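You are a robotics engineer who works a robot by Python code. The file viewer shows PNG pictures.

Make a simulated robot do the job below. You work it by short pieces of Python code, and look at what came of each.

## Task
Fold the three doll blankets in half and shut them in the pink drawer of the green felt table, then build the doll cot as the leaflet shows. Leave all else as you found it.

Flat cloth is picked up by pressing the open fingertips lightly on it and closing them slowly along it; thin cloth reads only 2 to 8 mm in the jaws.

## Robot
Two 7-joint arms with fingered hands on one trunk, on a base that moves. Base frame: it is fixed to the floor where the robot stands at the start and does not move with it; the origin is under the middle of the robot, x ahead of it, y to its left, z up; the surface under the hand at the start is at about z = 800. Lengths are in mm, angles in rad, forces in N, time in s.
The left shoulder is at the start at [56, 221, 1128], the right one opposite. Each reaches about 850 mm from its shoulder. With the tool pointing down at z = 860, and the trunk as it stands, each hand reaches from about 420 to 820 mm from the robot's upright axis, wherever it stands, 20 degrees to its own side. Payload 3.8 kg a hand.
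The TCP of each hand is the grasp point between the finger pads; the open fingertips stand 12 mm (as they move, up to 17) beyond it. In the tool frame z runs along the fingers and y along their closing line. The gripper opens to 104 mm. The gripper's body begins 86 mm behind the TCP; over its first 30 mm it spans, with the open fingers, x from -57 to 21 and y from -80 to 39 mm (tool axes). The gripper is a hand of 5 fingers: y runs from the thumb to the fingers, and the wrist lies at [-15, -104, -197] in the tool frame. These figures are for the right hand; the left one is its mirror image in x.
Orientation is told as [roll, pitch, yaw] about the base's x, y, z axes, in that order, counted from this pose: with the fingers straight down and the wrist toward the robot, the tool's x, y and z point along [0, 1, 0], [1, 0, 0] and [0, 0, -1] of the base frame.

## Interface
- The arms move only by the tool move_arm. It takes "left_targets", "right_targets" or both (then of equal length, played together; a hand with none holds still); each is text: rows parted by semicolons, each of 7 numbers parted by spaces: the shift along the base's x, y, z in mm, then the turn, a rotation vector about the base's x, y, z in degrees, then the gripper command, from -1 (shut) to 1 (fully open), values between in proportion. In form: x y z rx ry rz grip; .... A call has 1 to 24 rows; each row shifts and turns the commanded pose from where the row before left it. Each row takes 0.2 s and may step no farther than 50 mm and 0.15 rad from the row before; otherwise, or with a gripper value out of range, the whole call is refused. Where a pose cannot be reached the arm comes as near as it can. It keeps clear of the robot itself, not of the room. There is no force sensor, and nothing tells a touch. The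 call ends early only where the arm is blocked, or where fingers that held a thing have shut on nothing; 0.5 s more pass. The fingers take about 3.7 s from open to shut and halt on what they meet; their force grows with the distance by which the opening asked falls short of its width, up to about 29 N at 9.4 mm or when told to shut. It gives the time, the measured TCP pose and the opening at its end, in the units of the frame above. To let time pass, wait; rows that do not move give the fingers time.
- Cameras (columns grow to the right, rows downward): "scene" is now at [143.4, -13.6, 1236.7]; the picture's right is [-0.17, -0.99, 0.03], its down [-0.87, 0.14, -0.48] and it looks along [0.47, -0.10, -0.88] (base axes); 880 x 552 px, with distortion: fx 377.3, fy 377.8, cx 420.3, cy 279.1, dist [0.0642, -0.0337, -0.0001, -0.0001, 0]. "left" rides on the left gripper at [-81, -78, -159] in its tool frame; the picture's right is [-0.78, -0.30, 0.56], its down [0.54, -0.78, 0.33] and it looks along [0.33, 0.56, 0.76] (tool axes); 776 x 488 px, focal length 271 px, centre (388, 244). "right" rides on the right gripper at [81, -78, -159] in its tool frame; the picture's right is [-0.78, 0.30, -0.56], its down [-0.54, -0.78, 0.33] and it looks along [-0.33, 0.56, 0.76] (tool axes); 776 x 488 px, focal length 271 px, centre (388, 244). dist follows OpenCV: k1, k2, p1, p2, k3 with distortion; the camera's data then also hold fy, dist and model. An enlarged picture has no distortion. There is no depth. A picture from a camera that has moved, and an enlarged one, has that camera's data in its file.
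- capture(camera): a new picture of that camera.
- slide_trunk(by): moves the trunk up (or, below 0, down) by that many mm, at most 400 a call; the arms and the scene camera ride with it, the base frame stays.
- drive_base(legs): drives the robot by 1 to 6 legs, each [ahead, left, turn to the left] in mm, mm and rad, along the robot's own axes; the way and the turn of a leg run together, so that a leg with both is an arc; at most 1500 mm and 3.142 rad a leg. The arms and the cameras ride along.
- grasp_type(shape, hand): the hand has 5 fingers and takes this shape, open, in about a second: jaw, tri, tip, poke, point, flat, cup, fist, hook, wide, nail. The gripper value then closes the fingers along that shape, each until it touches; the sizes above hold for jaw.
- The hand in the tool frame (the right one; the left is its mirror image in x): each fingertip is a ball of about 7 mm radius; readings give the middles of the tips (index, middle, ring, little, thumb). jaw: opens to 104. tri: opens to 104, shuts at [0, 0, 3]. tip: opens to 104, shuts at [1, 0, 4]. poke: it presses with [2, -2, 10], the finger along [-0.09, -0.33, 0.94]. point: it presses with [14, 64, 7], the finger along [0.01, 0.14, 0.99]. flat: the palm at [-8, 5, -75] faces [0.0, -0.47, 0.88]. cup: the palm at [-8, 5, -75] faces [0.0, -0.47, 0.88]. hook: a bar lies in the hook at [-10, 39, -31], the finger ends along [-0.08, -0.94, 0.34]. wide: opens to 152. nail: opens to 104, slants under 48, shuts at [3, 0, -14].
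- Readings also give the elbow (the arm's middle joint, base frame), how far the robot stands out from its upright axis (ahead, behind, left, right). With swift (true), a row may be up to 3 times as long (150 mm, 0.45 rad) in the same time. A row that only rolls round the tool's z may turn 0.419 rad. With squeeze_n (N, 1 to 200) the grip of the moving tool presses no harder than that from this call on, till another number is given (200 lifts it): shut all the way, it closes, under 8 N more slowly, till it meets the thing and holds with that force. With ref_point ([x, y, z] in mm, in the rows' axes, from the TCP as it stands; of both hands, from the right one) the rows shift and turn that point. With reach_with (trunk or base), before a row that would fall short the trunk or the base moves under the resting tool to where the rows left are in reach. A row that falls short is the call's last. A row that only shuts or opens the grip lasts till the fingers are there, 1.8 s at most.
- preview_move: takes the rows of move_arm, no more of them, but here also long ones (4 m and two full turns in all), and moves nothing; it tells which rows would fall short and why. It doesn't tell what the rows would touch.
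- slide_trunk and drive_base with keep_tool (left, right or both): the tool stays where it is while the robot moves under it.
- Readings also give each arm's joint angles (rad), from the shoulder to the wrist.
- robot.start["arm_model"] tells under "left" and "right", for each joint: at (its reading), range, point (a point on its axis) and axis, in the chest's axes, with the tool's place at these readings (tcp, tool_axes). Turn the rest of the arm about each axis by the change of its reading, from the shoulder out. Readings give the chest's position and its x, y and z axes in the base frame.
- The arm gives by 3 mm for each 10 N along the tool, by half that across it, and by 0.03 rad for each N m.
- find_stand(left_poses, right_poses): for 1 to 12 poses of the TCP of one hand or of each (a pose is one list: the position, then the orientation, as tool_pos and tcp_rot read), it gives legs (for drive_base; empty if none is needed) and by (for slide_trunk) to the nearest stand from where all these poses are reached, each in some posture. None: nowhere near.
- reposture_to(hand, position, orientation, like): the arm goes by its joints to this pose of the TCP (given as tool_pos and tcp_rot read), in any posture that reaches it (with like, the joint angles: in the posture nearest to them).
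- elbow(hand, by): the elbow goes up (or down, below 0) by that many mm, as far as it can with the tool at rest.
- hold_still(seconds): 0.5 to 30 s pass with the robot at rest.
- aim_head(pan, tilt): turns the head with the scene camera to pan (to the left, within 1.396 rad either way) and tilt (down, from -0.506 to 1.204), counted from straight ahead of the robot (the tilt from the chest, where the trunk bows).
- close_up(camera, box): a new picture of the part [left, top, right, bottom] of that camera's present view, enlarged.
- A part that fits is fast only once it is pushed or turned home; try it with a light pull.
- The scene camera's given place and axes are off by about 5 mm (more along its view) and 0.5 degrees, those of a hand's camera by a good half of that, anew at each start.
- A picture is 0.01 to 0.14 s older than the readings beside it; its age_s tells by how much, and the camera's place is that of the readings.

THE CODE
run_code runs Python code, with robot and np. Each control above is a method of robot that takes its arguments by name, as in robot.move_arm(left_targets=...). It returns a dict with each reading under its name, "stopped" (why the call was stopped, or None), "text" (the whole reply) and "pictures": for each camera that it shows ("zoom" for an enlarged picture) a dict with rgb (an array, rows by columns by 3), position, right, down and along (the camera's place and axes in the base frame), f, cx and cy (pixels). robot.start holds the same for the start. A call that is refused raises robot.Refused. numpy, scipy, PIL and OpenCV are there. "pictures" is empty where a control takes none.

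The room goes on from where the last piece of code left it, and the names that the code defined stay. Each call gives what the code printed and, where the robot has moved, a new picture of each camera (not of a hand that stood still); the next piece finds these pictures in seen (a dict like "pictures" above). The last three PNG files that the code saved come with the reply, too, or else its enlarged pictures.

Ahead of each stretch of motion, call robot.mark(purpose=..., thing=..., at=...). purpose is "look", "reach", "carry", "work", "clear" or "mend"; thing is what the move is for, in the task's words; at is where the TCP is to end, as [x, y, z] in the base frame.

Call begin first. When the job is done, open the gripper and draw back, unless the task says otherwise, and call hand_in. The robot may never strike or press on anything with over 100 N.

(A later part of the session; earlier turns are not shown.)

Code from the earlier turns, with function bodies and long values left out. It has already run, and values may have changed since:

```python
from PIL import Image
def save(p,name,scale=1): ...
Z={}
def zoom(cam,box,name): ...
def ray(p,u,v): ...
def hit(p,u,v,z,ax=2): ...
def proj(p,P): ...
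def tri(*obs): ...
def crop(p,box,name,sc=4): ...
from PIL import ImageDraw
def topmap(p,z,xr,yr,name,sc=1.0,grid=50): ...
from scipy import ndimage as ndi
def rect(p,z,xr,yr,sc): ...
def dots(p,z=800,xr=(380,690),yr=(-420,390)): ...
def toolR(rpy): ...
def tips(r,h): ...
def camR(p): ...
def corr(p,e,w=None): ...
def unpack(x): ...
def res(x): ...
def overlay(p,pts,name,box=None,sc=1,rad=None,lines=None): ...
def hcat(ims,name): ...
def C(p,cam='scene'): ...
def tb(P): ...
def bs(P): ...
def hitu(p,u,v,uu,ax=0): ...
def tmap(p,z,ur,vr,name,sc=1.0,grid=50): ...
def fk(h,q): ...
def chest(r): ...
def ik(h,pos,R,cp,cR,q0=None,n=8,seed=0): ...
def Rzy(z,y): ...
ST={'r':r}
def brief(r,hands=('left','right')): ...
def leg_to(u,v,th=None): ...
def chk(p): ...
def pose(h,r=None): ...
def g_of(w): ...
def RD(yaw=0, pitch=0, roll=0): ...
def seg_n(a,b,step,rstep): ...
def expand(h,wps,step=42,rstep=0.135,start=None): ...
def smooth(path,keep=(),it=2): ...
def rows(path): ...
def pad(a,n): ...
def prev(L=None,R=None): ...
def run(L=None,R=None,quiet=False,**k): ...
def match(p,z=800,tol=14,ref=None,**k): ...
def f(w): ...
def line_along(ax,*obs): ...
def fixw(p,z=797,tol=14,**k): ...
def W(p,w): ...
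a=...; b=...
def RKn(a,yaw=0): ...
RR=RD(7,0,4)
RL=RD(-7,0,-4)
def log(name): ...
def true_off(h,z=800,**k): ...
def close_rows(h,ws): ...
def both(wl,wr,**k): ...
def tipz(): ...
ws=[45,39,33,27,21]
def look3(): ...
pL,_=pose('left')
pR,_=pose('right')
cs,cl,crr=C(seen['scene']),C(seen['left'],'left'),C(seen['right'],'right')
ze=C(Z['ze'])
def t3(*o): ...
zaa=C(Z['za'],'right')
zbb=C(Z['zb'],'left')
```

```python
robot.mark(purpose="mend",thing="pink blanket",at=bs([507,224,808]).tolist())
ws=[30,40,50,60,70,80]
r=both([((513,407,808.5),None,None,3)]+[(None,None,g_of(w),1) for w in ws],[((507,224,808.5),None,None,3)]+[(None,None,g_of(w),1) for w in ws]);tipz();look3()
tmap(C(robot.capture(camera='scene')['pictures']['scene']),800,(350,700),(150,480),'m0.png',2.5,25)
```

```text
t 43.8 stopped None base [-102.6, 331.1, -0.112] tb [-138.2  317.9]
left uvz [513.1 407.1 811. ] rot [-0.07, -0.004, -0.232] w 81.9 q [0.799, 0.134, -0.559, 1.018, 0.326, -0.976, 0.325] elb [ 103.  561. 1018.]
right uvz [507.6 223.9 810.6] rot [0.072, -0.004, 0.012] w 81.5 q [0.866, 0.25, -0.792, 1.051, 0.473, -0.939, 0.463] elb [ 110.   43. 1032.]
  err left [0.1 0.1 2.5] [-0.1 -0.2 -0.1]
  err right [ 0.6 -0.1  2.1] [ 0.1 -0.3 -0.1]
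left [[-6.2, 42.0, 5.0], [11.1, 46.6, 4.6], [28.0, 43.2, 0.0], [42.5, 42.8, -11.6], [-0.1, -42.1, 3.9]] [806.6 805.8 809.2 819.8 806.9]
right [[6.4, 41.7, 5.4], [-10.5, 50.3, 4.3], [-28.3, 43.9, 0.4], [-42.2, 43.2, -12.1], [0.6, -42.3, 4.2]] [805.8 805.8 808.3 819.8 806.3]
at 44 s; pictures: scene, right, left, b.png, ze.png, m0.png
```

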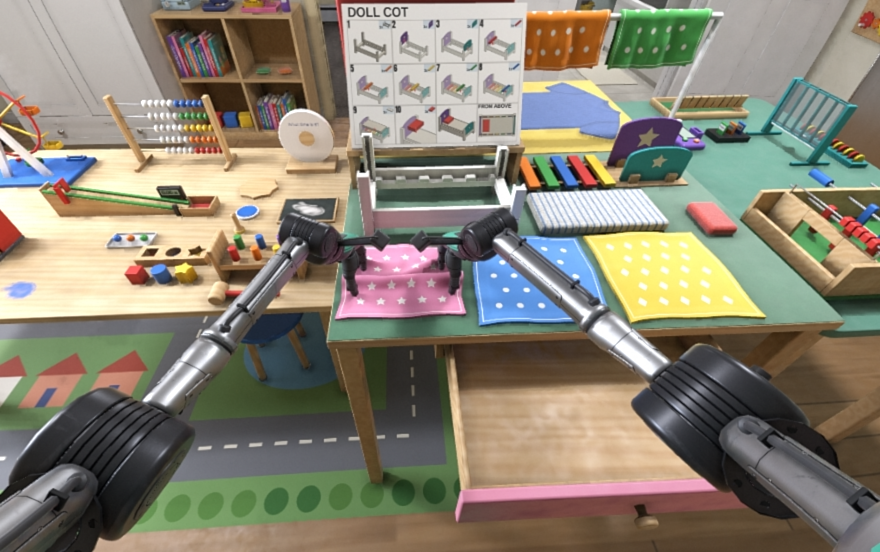

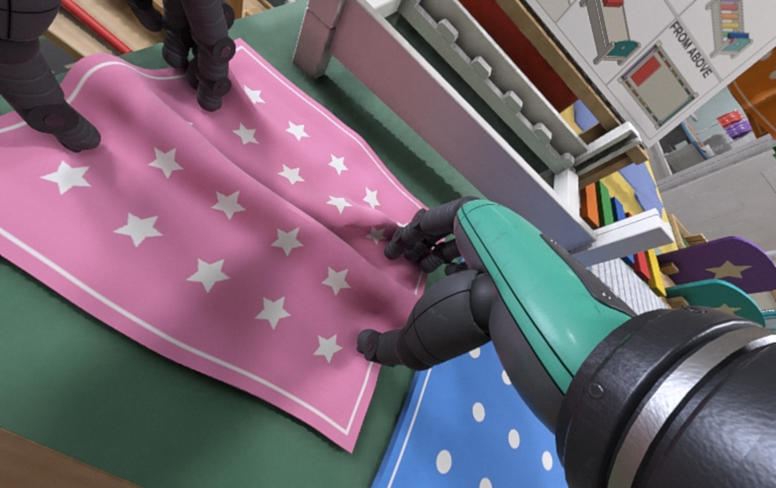

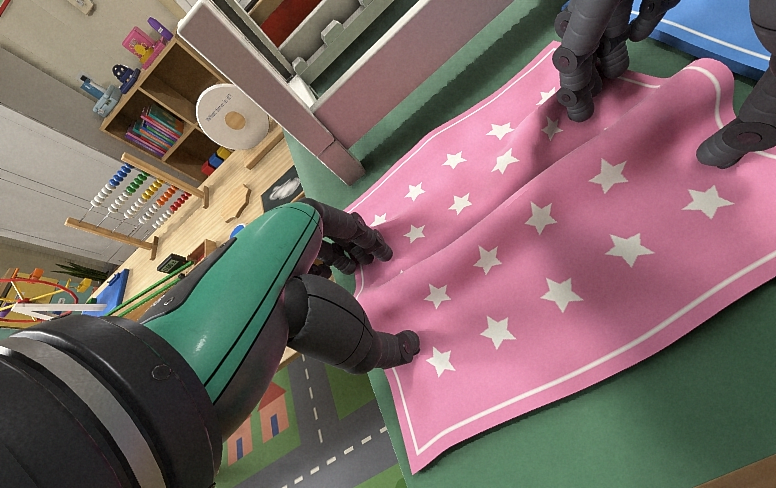

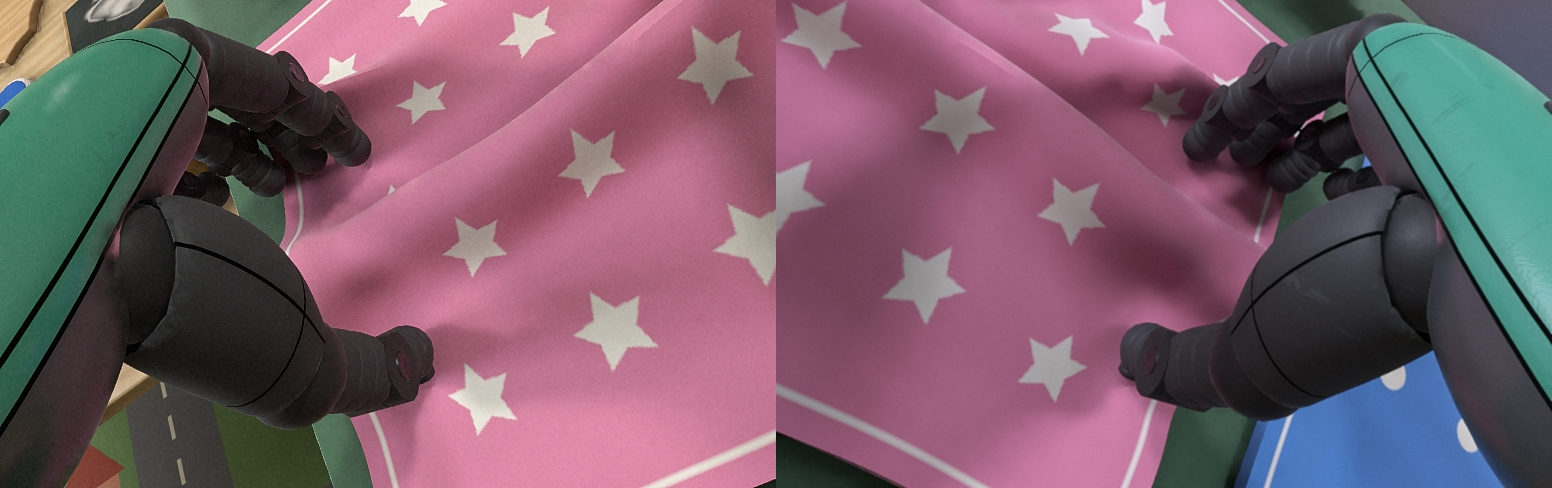

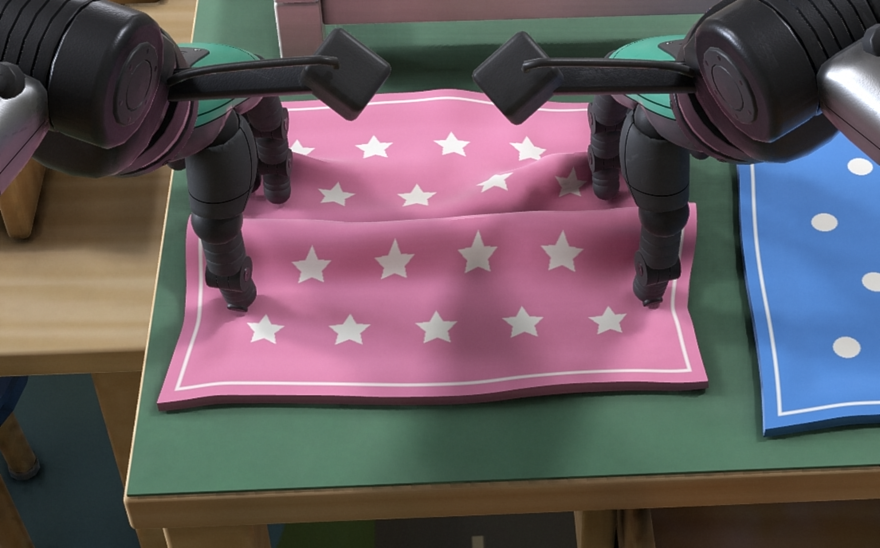

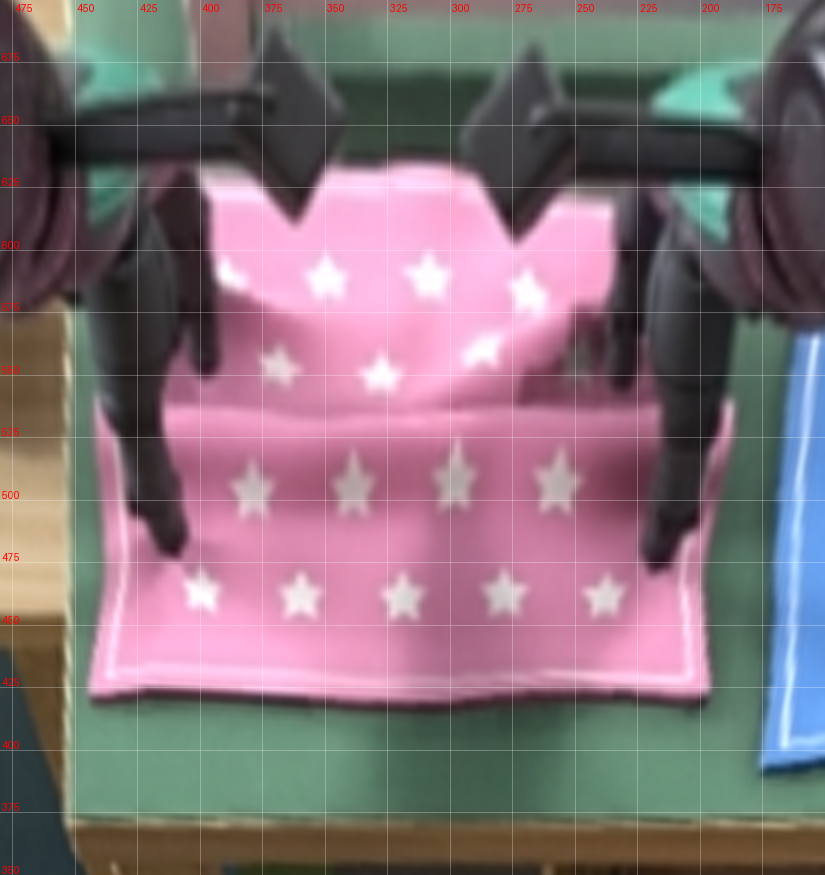

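```python
pL,_=pose('left');pR,_=pose('right')
wl=[(pL-[4*i,0,0],None,g_of(80+4.8*i),1) for i in range(1,6)];wr=[(pR-[4.4*i,0,0],None,g_of(80+4.8*i),1) for i in range(1,6)]
r=both(wl+[(None,None,None,1)],wr+[(None,None,None,1)]);tipz();look3()
tmap(C(robot.capture(camera='scene')['pictures']['scene']),800,(350,700),(150,480),'m0.png',2.5,25)
```

```text
t 45.8 stopped None base [-102.8, 331.1, -0.112] tb [-138.4  317.9]
left uvz [492.5 406.4 809.7] rot [-0.07, -0.003, -0.23] w 95.5 q [0.738, 0.194, -0.6, 1.155, 0.328, -1.014, 0.393] elb [  90.  577. 1006.]
right uvz [484.3 224.5 809.3] rot [0.072, -0.004, 0.012] w 103.6 q [0.796, 0.304, -0.791, 1.199, 0.44, -0.984, 0.52] elb [  93.   28. 1019.]
  err left [-0.5 -0.7 -1.3] [0.  0.1 0.1]
  err right [-1.3  0.6 -1.3] [0. 0. 0.]
left [[-5.9, 59.3, 1.9], [10.4, 61.7, 2.8], [27.8, 59.6, 0.8], [41.5, 54.5, -19.0], [0.7, -62.0, -0.2]] [808.4 806.4 807.1 825.9 809.7]
right [[5.8, 59.5, 3.3], [-11.5, 62.8, 3.4], [-28.2, 59.2, 0.2], [-43.1, 56.5, -19.6], [-0.3, -62.1, 1.8]] [806.7 805.3 807.3 826.  807.2]
at 46 s; pictures: scene, right, left, b.png, ze.png, m0.png
```

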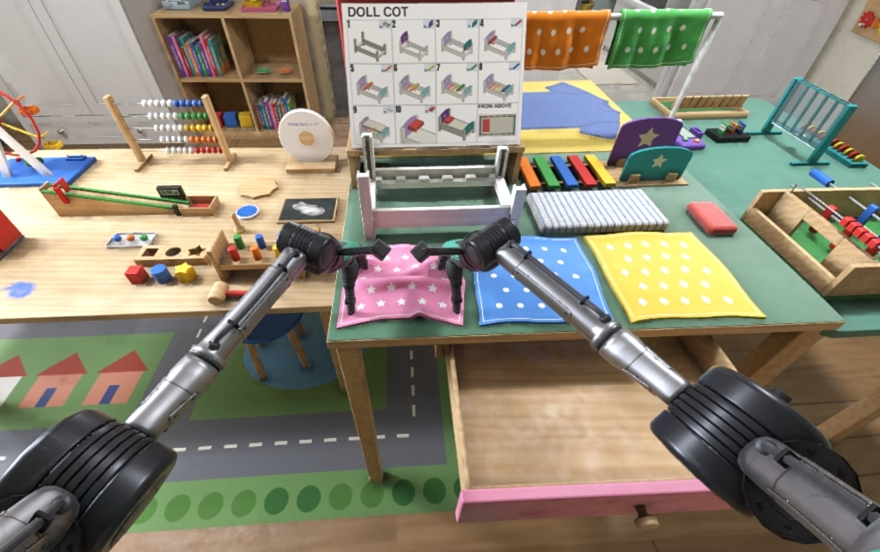

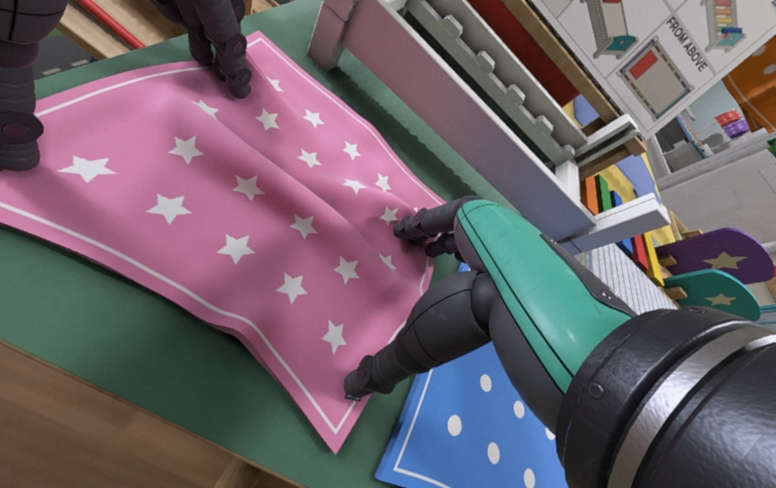

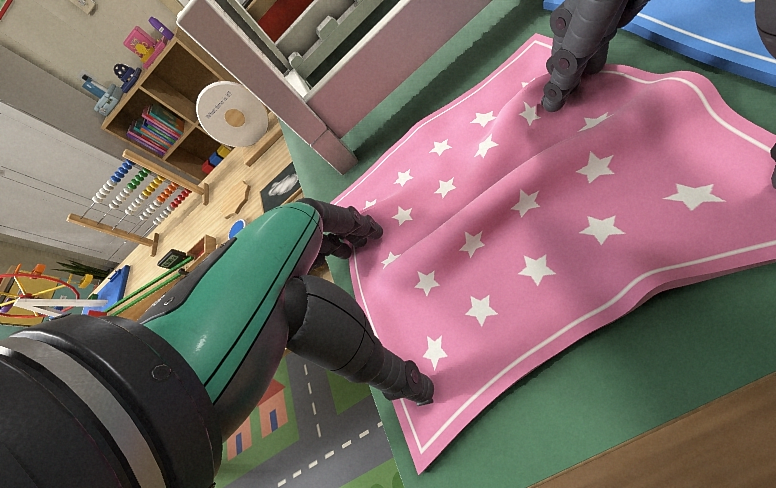

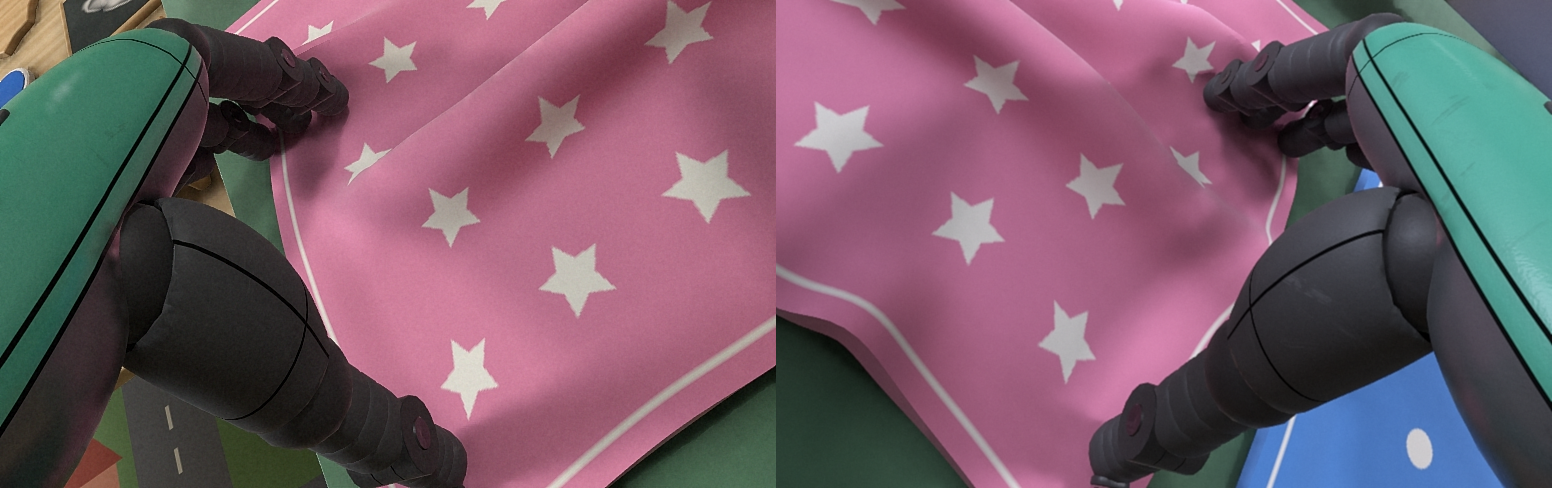

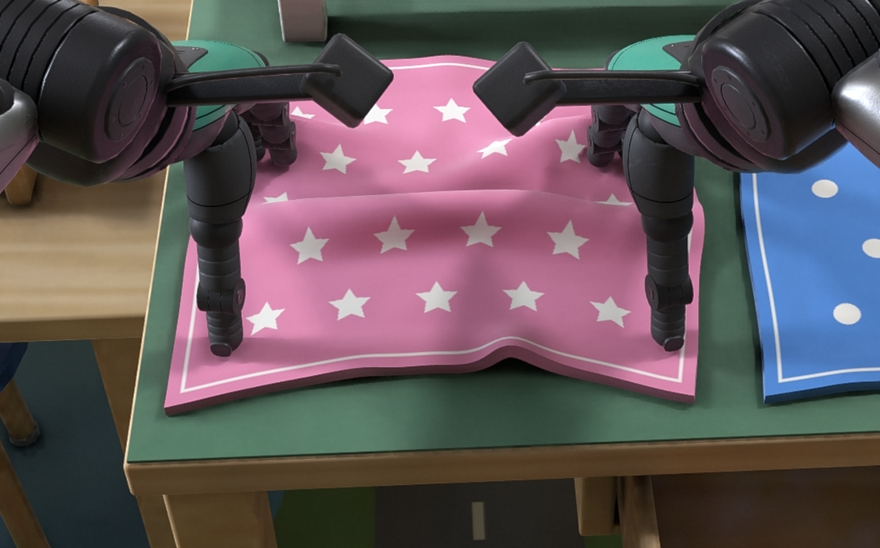

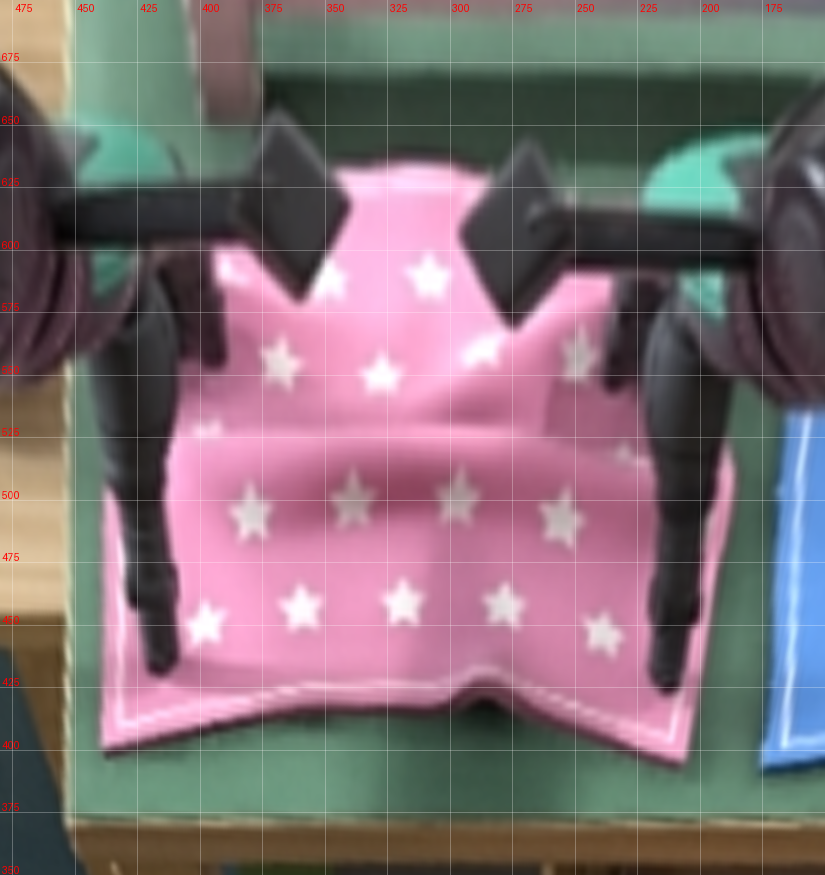

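```python
cs,cl,crr=C(seen['scene']),C(seen['left'],'left'),C(seen['right'],'right')
ze=C(Z['ze']);zcc=C(Z['zc'],'left');zdd=C(Z['zd'],'right')
print('L row1',t3((ze,265,317),(zcc,469,376),(crr,88,168)))
print('L row2',t3((ze,309,245),(zcc,451,215),(crr,186,150)))
print('L row3',t3((ze,277,201),(zcc,368,162),(crr,205,109)))
print('L row4',t3((ze,338,158),(zcc,394,59),(crr,267,120)))
print('R row1',t3((ze,610,312),(zdd,1067-776,341),(cl,694,196)))
print('R row2',t3((ze,568,240),(zdd,1095-776,185),(cl,596,167)))
print('R row3',t3((ze,614,202),(zdd,1188-776,166),(cl,595,123)))
print('R row4',t3((ze,571,147),(zdd,1194-776,58),(cl,529,113)))
```

```text
L row1 (array([447.7, 397.2, 802.6]), array([0.2, 0.9, 1. ]))
L row2 (array([486.6, 377.8, 807.6]), array([0.8, 0.7, 1.4]))
L row3 (array([521.3, 394.6, 803.9]), array([0.7, 1.2, 1. ]))
L row4 (array([546.4, 366.3, 807.1]), array([0.9, 1.1, 1.5]))
R row1 (array([444.7, 238.8, 799.6]), array([0.9, 0.9, 0.7]))
R row2 (array([485.6, 255.7, 805.4]), array([1.3, 1.2, 0.6]))
R row3 (array([514.3, 230.7, 800.5]), array([1.7, 1. , 0.7]))
R row4 (array([551.8, 248.9, 803.8]), array([1.2, 1.2, 0. ]))
at 46 s; pictures: none, as the robot has not moved
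```

```python
pL,_=pose('left');pR,_=pose('right')
r=both([(pL+[2,0,14],None,None,1),((524,406,822),RL,g_of(51),1),(None,None,None,1),((524,406,808),None,None,2)],[(pR+[2,0,14],None,None,1),((516,224,822),RR,g_of(51),1),(None,None,None,1),((516,224,808),None,None,2)]);tipz()
robot.mark(purpose="work",thing="pink blanket",at=r['right_tool_pos'])
ws=[47,43,39,35,31,27]
r=run(L=close_rows('left',ws),R=close_rows('right',ws));tipz();look3()
```

```text
t 47.6 stopped None base [-102.7, 331.1, -0.112] tb [-138.3  317.9]
left uvz [525.3 405.9 809.9] rot [-0.07, -0.005, -0.232] w 39.5 q [0.859, 0.12, -0.592, 0.918, 0.361, -0.929, 0.319] elb [ 115.  556. 1030.]
right uvz [517.5 223.7 809.5] rot [0.068, -0.003, 0.012] w 39.9 q [0.895, 0.215, -0.782, 0.972, 0.476, -0.915, 0.433] elb [ 116.   53. 1037.]
  err left [ 1.3 -0.1  1.9] [-0.  -0.3 -0. ]
  err right [ 1.5 -0.3  1.5] [-0.1 -0.2 -0. ]
left [[-5.4, 21.4, 3.3], [10.7, 30.5, 2.7], [28.2, 28.8, 1.0], [41.7, 30.6, -12.0], [-1.0, -17.8, 1.9]] [807.1 806.6 807.1 819.1 808. ]
right [[6.3, 22.9, 3.7], [-10.7, 29.7, 2.9], [-27.8, 29.6, -0.1], [-41.5, 30.7, -12.7], [0.7, -15.1, -0.4]] [806.3 806.  807.8 819.4 809.9]
t 51.0 stopped None base [-102.7, 331.1, -0.112] tb [-138.3  317.9]
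left uvz [526.1 405.7 809.5] rot [-0.07, -0.007, -0.234] w 25.5 q [0.859, 0.12, -0.592, 0.918, 0.36, -0.927, 0.319] elb [ 115.  556. 1030.]
right uvz [518.5 223.7 810. ] rot [0.068, -0.003, 0.012] w 28.0 q [0.897, 0.215, -0.78, 0.972, 0.478, -0.915, 0.429] elb [ 117.   53. 1038.]
  err left [ 0.8 -0.1 -0.4] [-0.  -0.1 -0.1]
  err right [ 0.9 -0.   0.5] [0. 0. 0.]
left [[-6.9, 16.8, 4.1], [10.7, 21.4, 2.4], [28.4, 17.2, 0.6], [43.2, 19.0, -12.3], [-0.3, -12.2, 1.2]] [806.  806.5 807.  818.9 808.2]
right [[5.8, 20.5, 4.3], [-10.3, 22.2, 3.5], [-27.3, 20.5, 0.6], [-42.9, 23.0, -11.4], [0.0, -20.8, 2.8]] [806.2 805.9 807.6 818.5 807.1]
at 51 s; pictures: scene, right, left, a.png, b.png, ze.png
```

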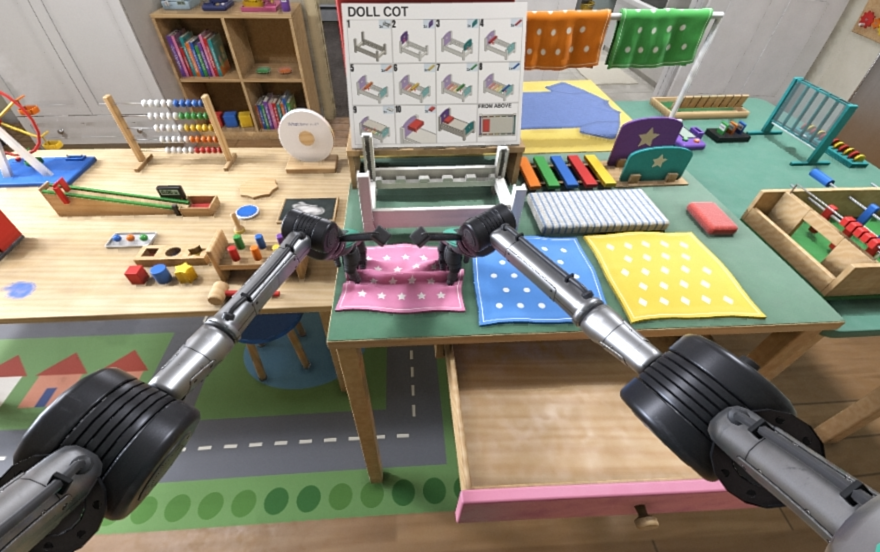

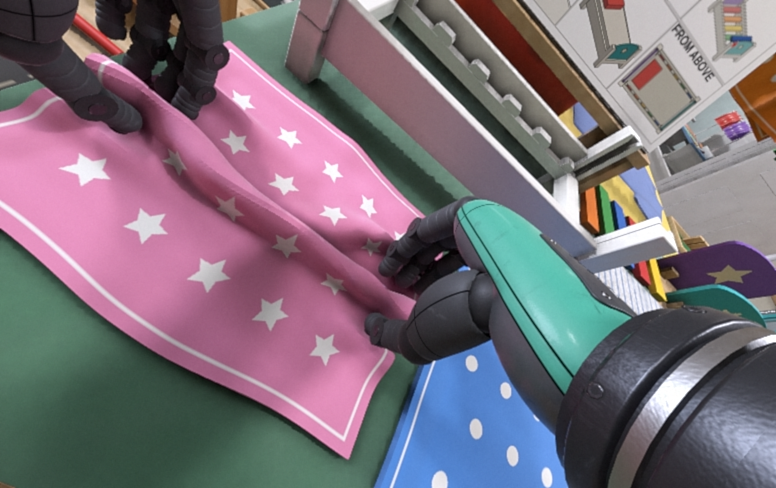

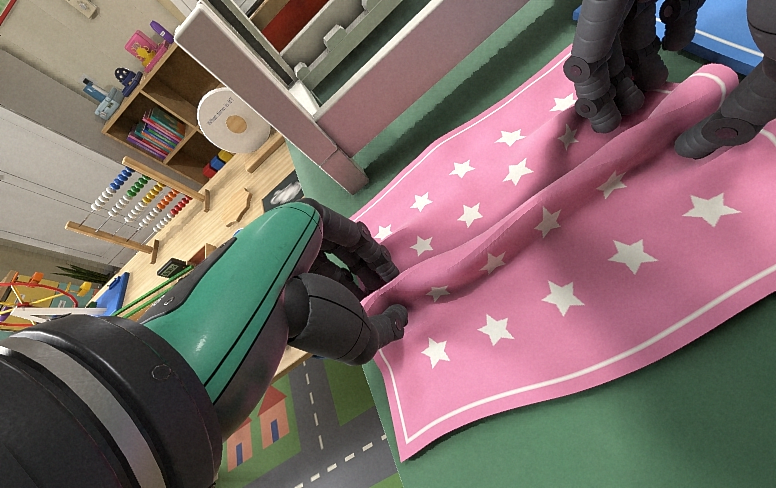

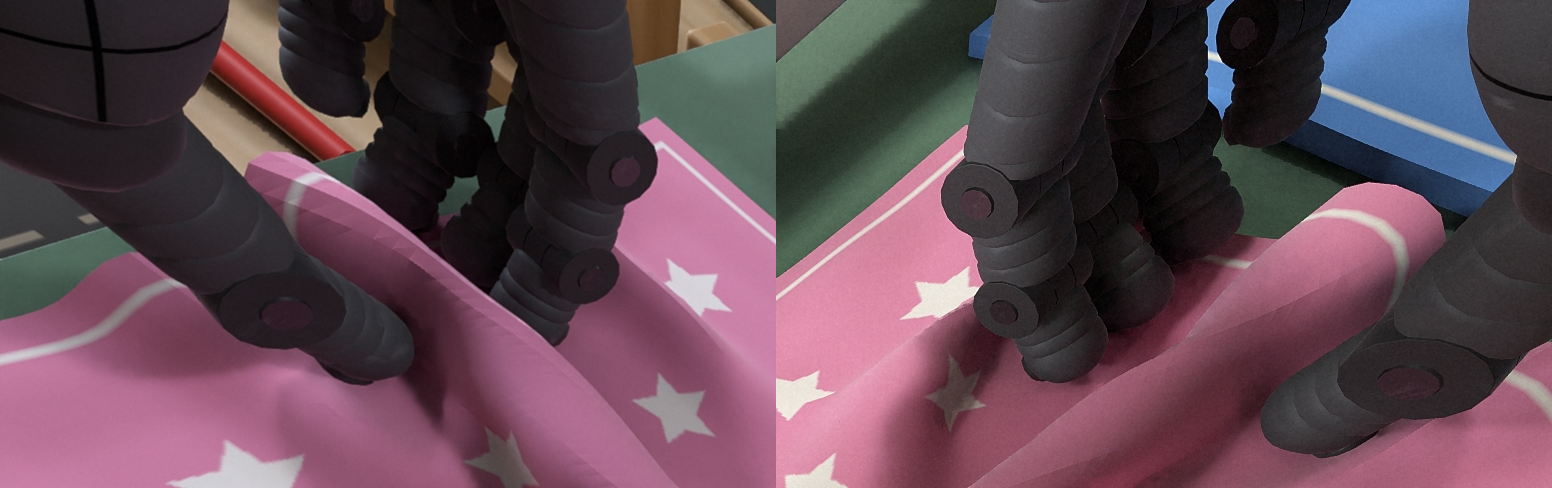

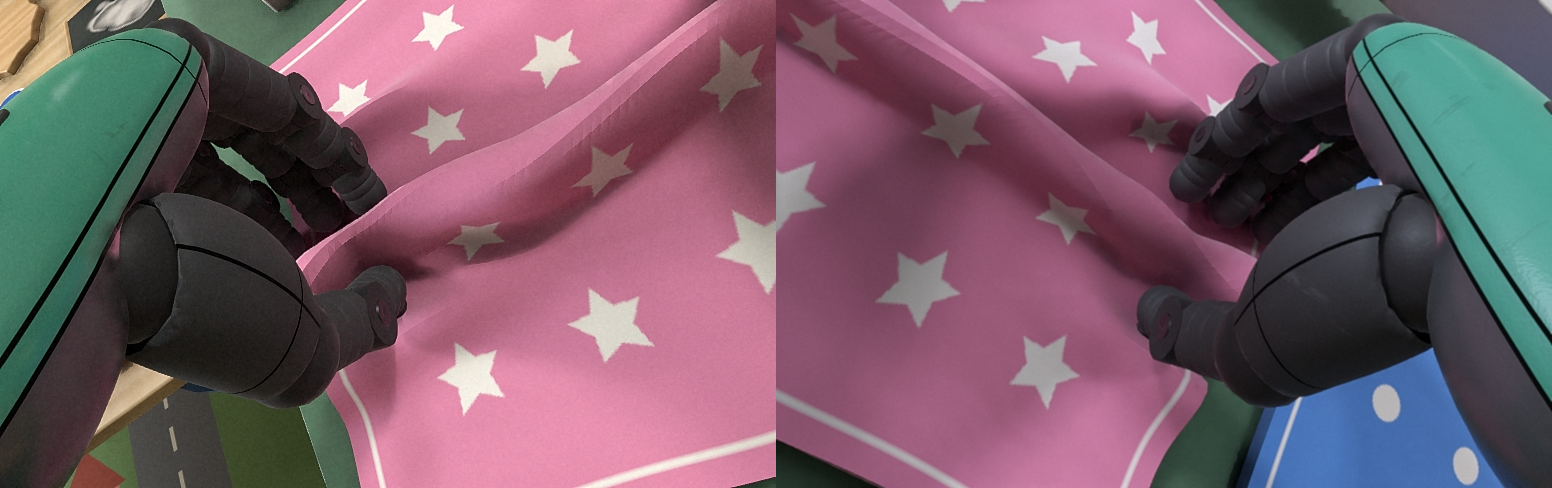

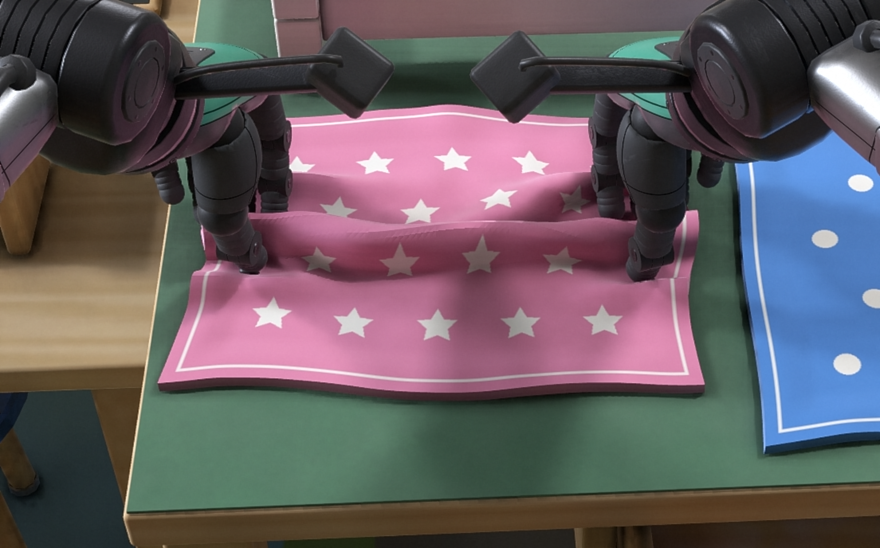

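```python
import matplotlib;matplotlib.use('Agg');import matplotlib.pyplot as plt
def tabcam(p):
    q=dict(p)
    for k in('position','right','down','along'): q[k]=tb(p[k])
    return q
zy=C(zoom('scene',[590,225,775,330],'zy'))
fig,ax=plt.subplots(4,1,figsize=(12,10))
def trace(p,ur,vr,axis):
    im,X,Y=rect(tabcam(p),800,ur,vr,4);g=im[...,2].astype(float)
    if axis==1: g=g.T;X,Y=Y.T,X.T
    o=[]
    for j in range(g.shape[1]):
        c=g[:,j];i=np.argmax(ndi.gaussian_filter1d(c,2));sl=slice(max(i-10,0),i+11);w=np.clip(c[sl]-(c[sl].min()+0.4*np.ptp(c[sl])),0,None)
        o.append((Y[0,j],(w*X[sl,j]).sum()/max(w.sum(),1e-6)))
    return np.array(o)
a=trace(zy,(393,415),(-348,-114),0);b=trace(zy,(398,630),(-122,-106),1)
for k,t in enumerate((a,b)):
    ax[2*k].plot(t[:,0],t[:,1]);ax[2*k+1].plot(t[:,0],ndi.gaussian_filter1d(t[:,1],10,order=1)*4);ax[2*k+1].grid();ax[2*k+1].set_ylim(-.25,.25)
plt.savefig('a.png',dpi=80)
tmap(zy,800,(370,660),(-375,-90),'m0.png',3.5,0)
```

```text
Traceback (most recent call last):
  File "code42", line 1, in <module>
    import matplotlib;matplotlib.use('Agg');import matplotlib.pyplot as plt
    ^^^^^^^^^^^^^^^^^
ModuleNotFoundError: No module named 'matplotlib'
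at 51 s; pictures: none, as the robot has not moved
```

```python
def tabcam(p):
    q=dict(p)
    for k in('position','right','down','along'): q[k]=tb(p[k])
    return q
zy=C(zoom('scene',[580,225,775,330],'zy'))
def trace(p,ur,vr,axis):
    im,X,Y=rect(tabcam(p),800,ur,vr,4);g=im[...,2].astype(float)
    if axis==1: g=g.T;X,Y=Y.T,X.T
    o=[]
    for j in range(g.shape[1]):
        c=g[:,j];i=np.argmax(ndi.gaussian_filter1d(c,2));sl=slice(max(i-10,0),i+11);w=np.clip(c[sl]-(c[sl].min()+0.4*np.ptp(c[sl])),0,None)
        o.append((Y[0,j],(w*X[sl,j]).sum()/max(w.sum(),1e-6)))
    return np.array(o)
a=trace(zy,(390,415),(-348,-114),0);b=trace(zy,(400,630),(-124,-108),1);c_=trace(zy,(625,650),(-348,-118),0)
im=Image.new('RGB',(1200,900),'white');d=ImageDraw.Draw(im)
for k,t in enumerate((a,b,c_)):
    x=(t[:,0]-t[:,0].min())*4.8+30
    d.line(list(zip(x,300*k+80-(t[:,1]-np.median(t[:,1]))*12)),fill='blue')
    d.line(list(zip(x,300*k+220-ndi.gaussian_filter1d(t[:,1],8,order=1)*4*400)),fill='red')
    for g in range(int(t[:,0].min()//10+1)*10,int(t[:,0].max()),10): xx=(g-t[:,0].min())*4.8+30;d.line([(xx,300*k+150),(xx,300*k+290)],fill=(220,220,220));d.text((xx,300*k+285),str(g),fill='black')
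im.save('a.png')
tmap(zy,800,(370,660),(-375,-90),'m0.png',3.2,0)
```

```text
at 51 s; pictures: zy.png, a.png, m0.png
```

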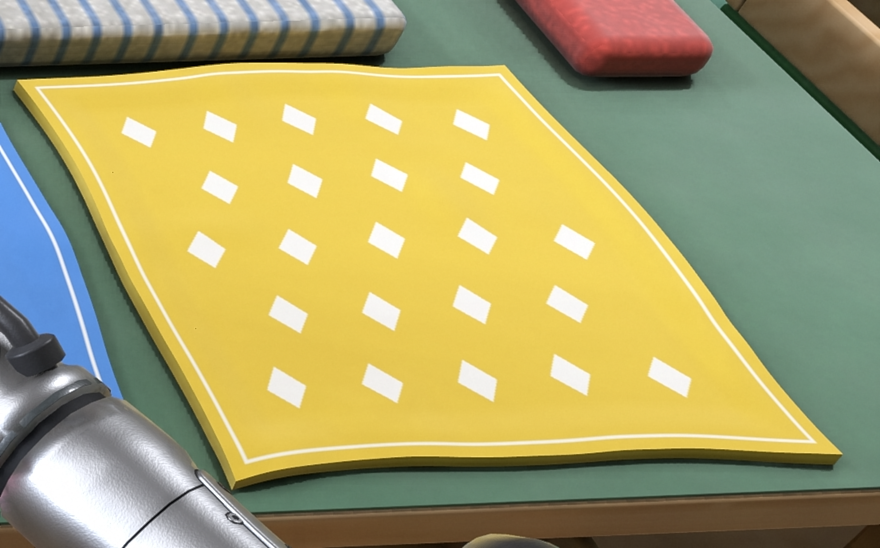

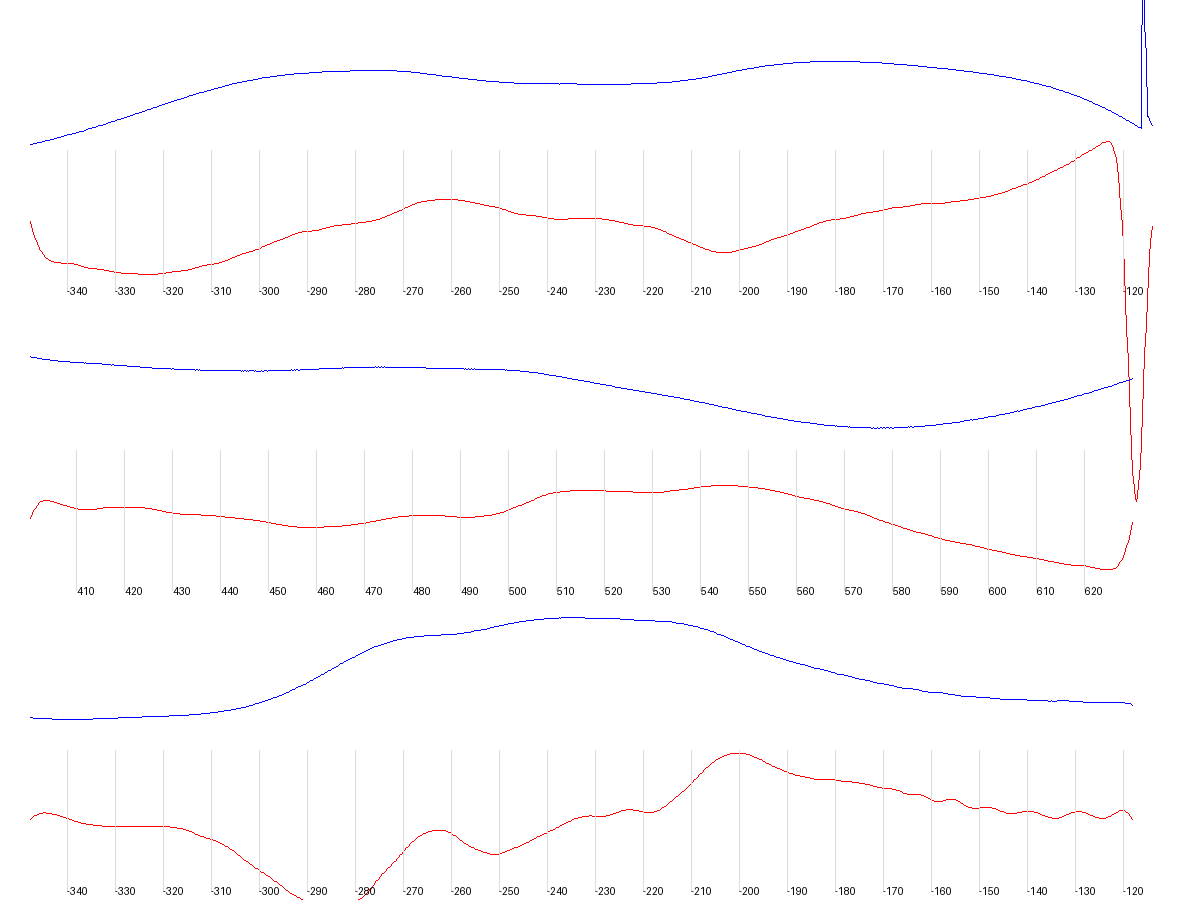

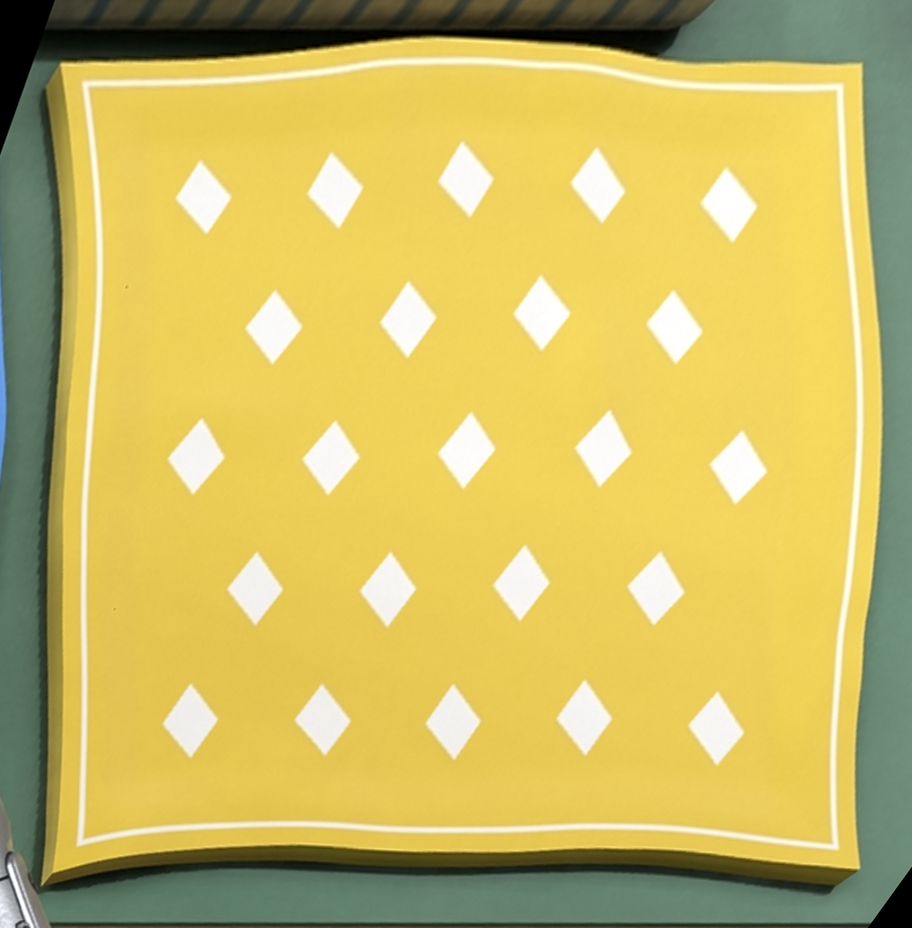

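```python
ws=[23,19]
r=run(L=close_rows('left',ws),R=close_rows('right',ws));tipz()
pL,_=pose('left');pR,_=pose('right')
robot.mark(purpose="work",thing="pink blanket",at=bs([515,220,935]).tolist())
r=both([((524,407,830),None,None,2),((520,409,880),None,None,3)],[((518,223,830),None,None,2),((517,221,880),None,None,3)]);tipz();look3()
```

```text
t 52.5 stopped None base [-102.6, 331.1, -0.112] tb [-138.2  317.9]
left uvz [526.9 405.6 810.2] rot [-0.07, -0.011, -0.234] w 18.9 q [0.859, 0.12, -0.592, 0.918, 0.36, -0.925, 0.319] elb [ 115.  556. 1030.]
right uvz [518.1 223.9 809.1] rot [0.07, -0.002, 0.012] w 16.8 q [0.895, 0.213, -0.782, 0.97, 0.478, -0.915, 0.429] elb [ 117.   53. 1038.]
  err left [ 0.8 -0.1  0.7] [-0.  -0.2 -0. ]
  err right [-0.3  0.2 -0.9] [0.1 0.1 0. ]
left [[-5.4, 14.2, 3.3], [11.3, 19.8, 4.8], [28.9, 12.7, 0.8], [43.2, 14.5, -11.3], [-0.4, -9.5, 1.7]] [807.4 804.8 807.5 818.6 808.4]
right [[5.8, 12.5, 3.5], [-10.6, 17.5, 2.6], [-27.5, 13.0, -0.1], [-43.3, 14.7, -11.4], [1.5, -5.9, 0.5]] [806.  805.8 807.3 817.5 808.7]
t 54.0 stopped None base [-102.7, 331.1, -0.112] tb [-138.3  317.9]
left uvz [517.9 409.7 877. ] rot [-0.069, -0.002, -0.231] w 17.8 q [0.86, 0.178, -0.564, 1.148, 0.374, -1.138, 0.351] elb [ 114.  574. 1032.]
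right uvz [516.2 220.8 877.8] rot [0.07, 0.003, 0.012] w 19.9 q [0.946, 0.284, -0.773, 1.15, 0.527, -1.093, 0.463] elb [ 122.   34. 1052.]
  err left [-2.1  0.7 -3. ] [0.1 0.5 0.2]
  err right [-0.8 -0.2 -2.2] [-0.   0.3  0. ]
left [[-6.2, 16.2, 3.5], [11.4, 16.1, 3.7], [28.1, 17.0, 0.6], [43.0, 18.9, -12.4], [0.6, -17.1, 2.8]] [874.  872.6 874.5 886.4 874.1]
right [[6.2, 15.5, 4.6], [-11.1, 15.5, 4.1], [-26.7, 16.9, 0.1], [-43.2, 18.8, -12.0], [0.3, -16.6, 2.5]] [873.6 872.9 875.8 886.7 875.4]
at 54 s; pictures: scene, right, left, a.png, b.png, ze.png
```

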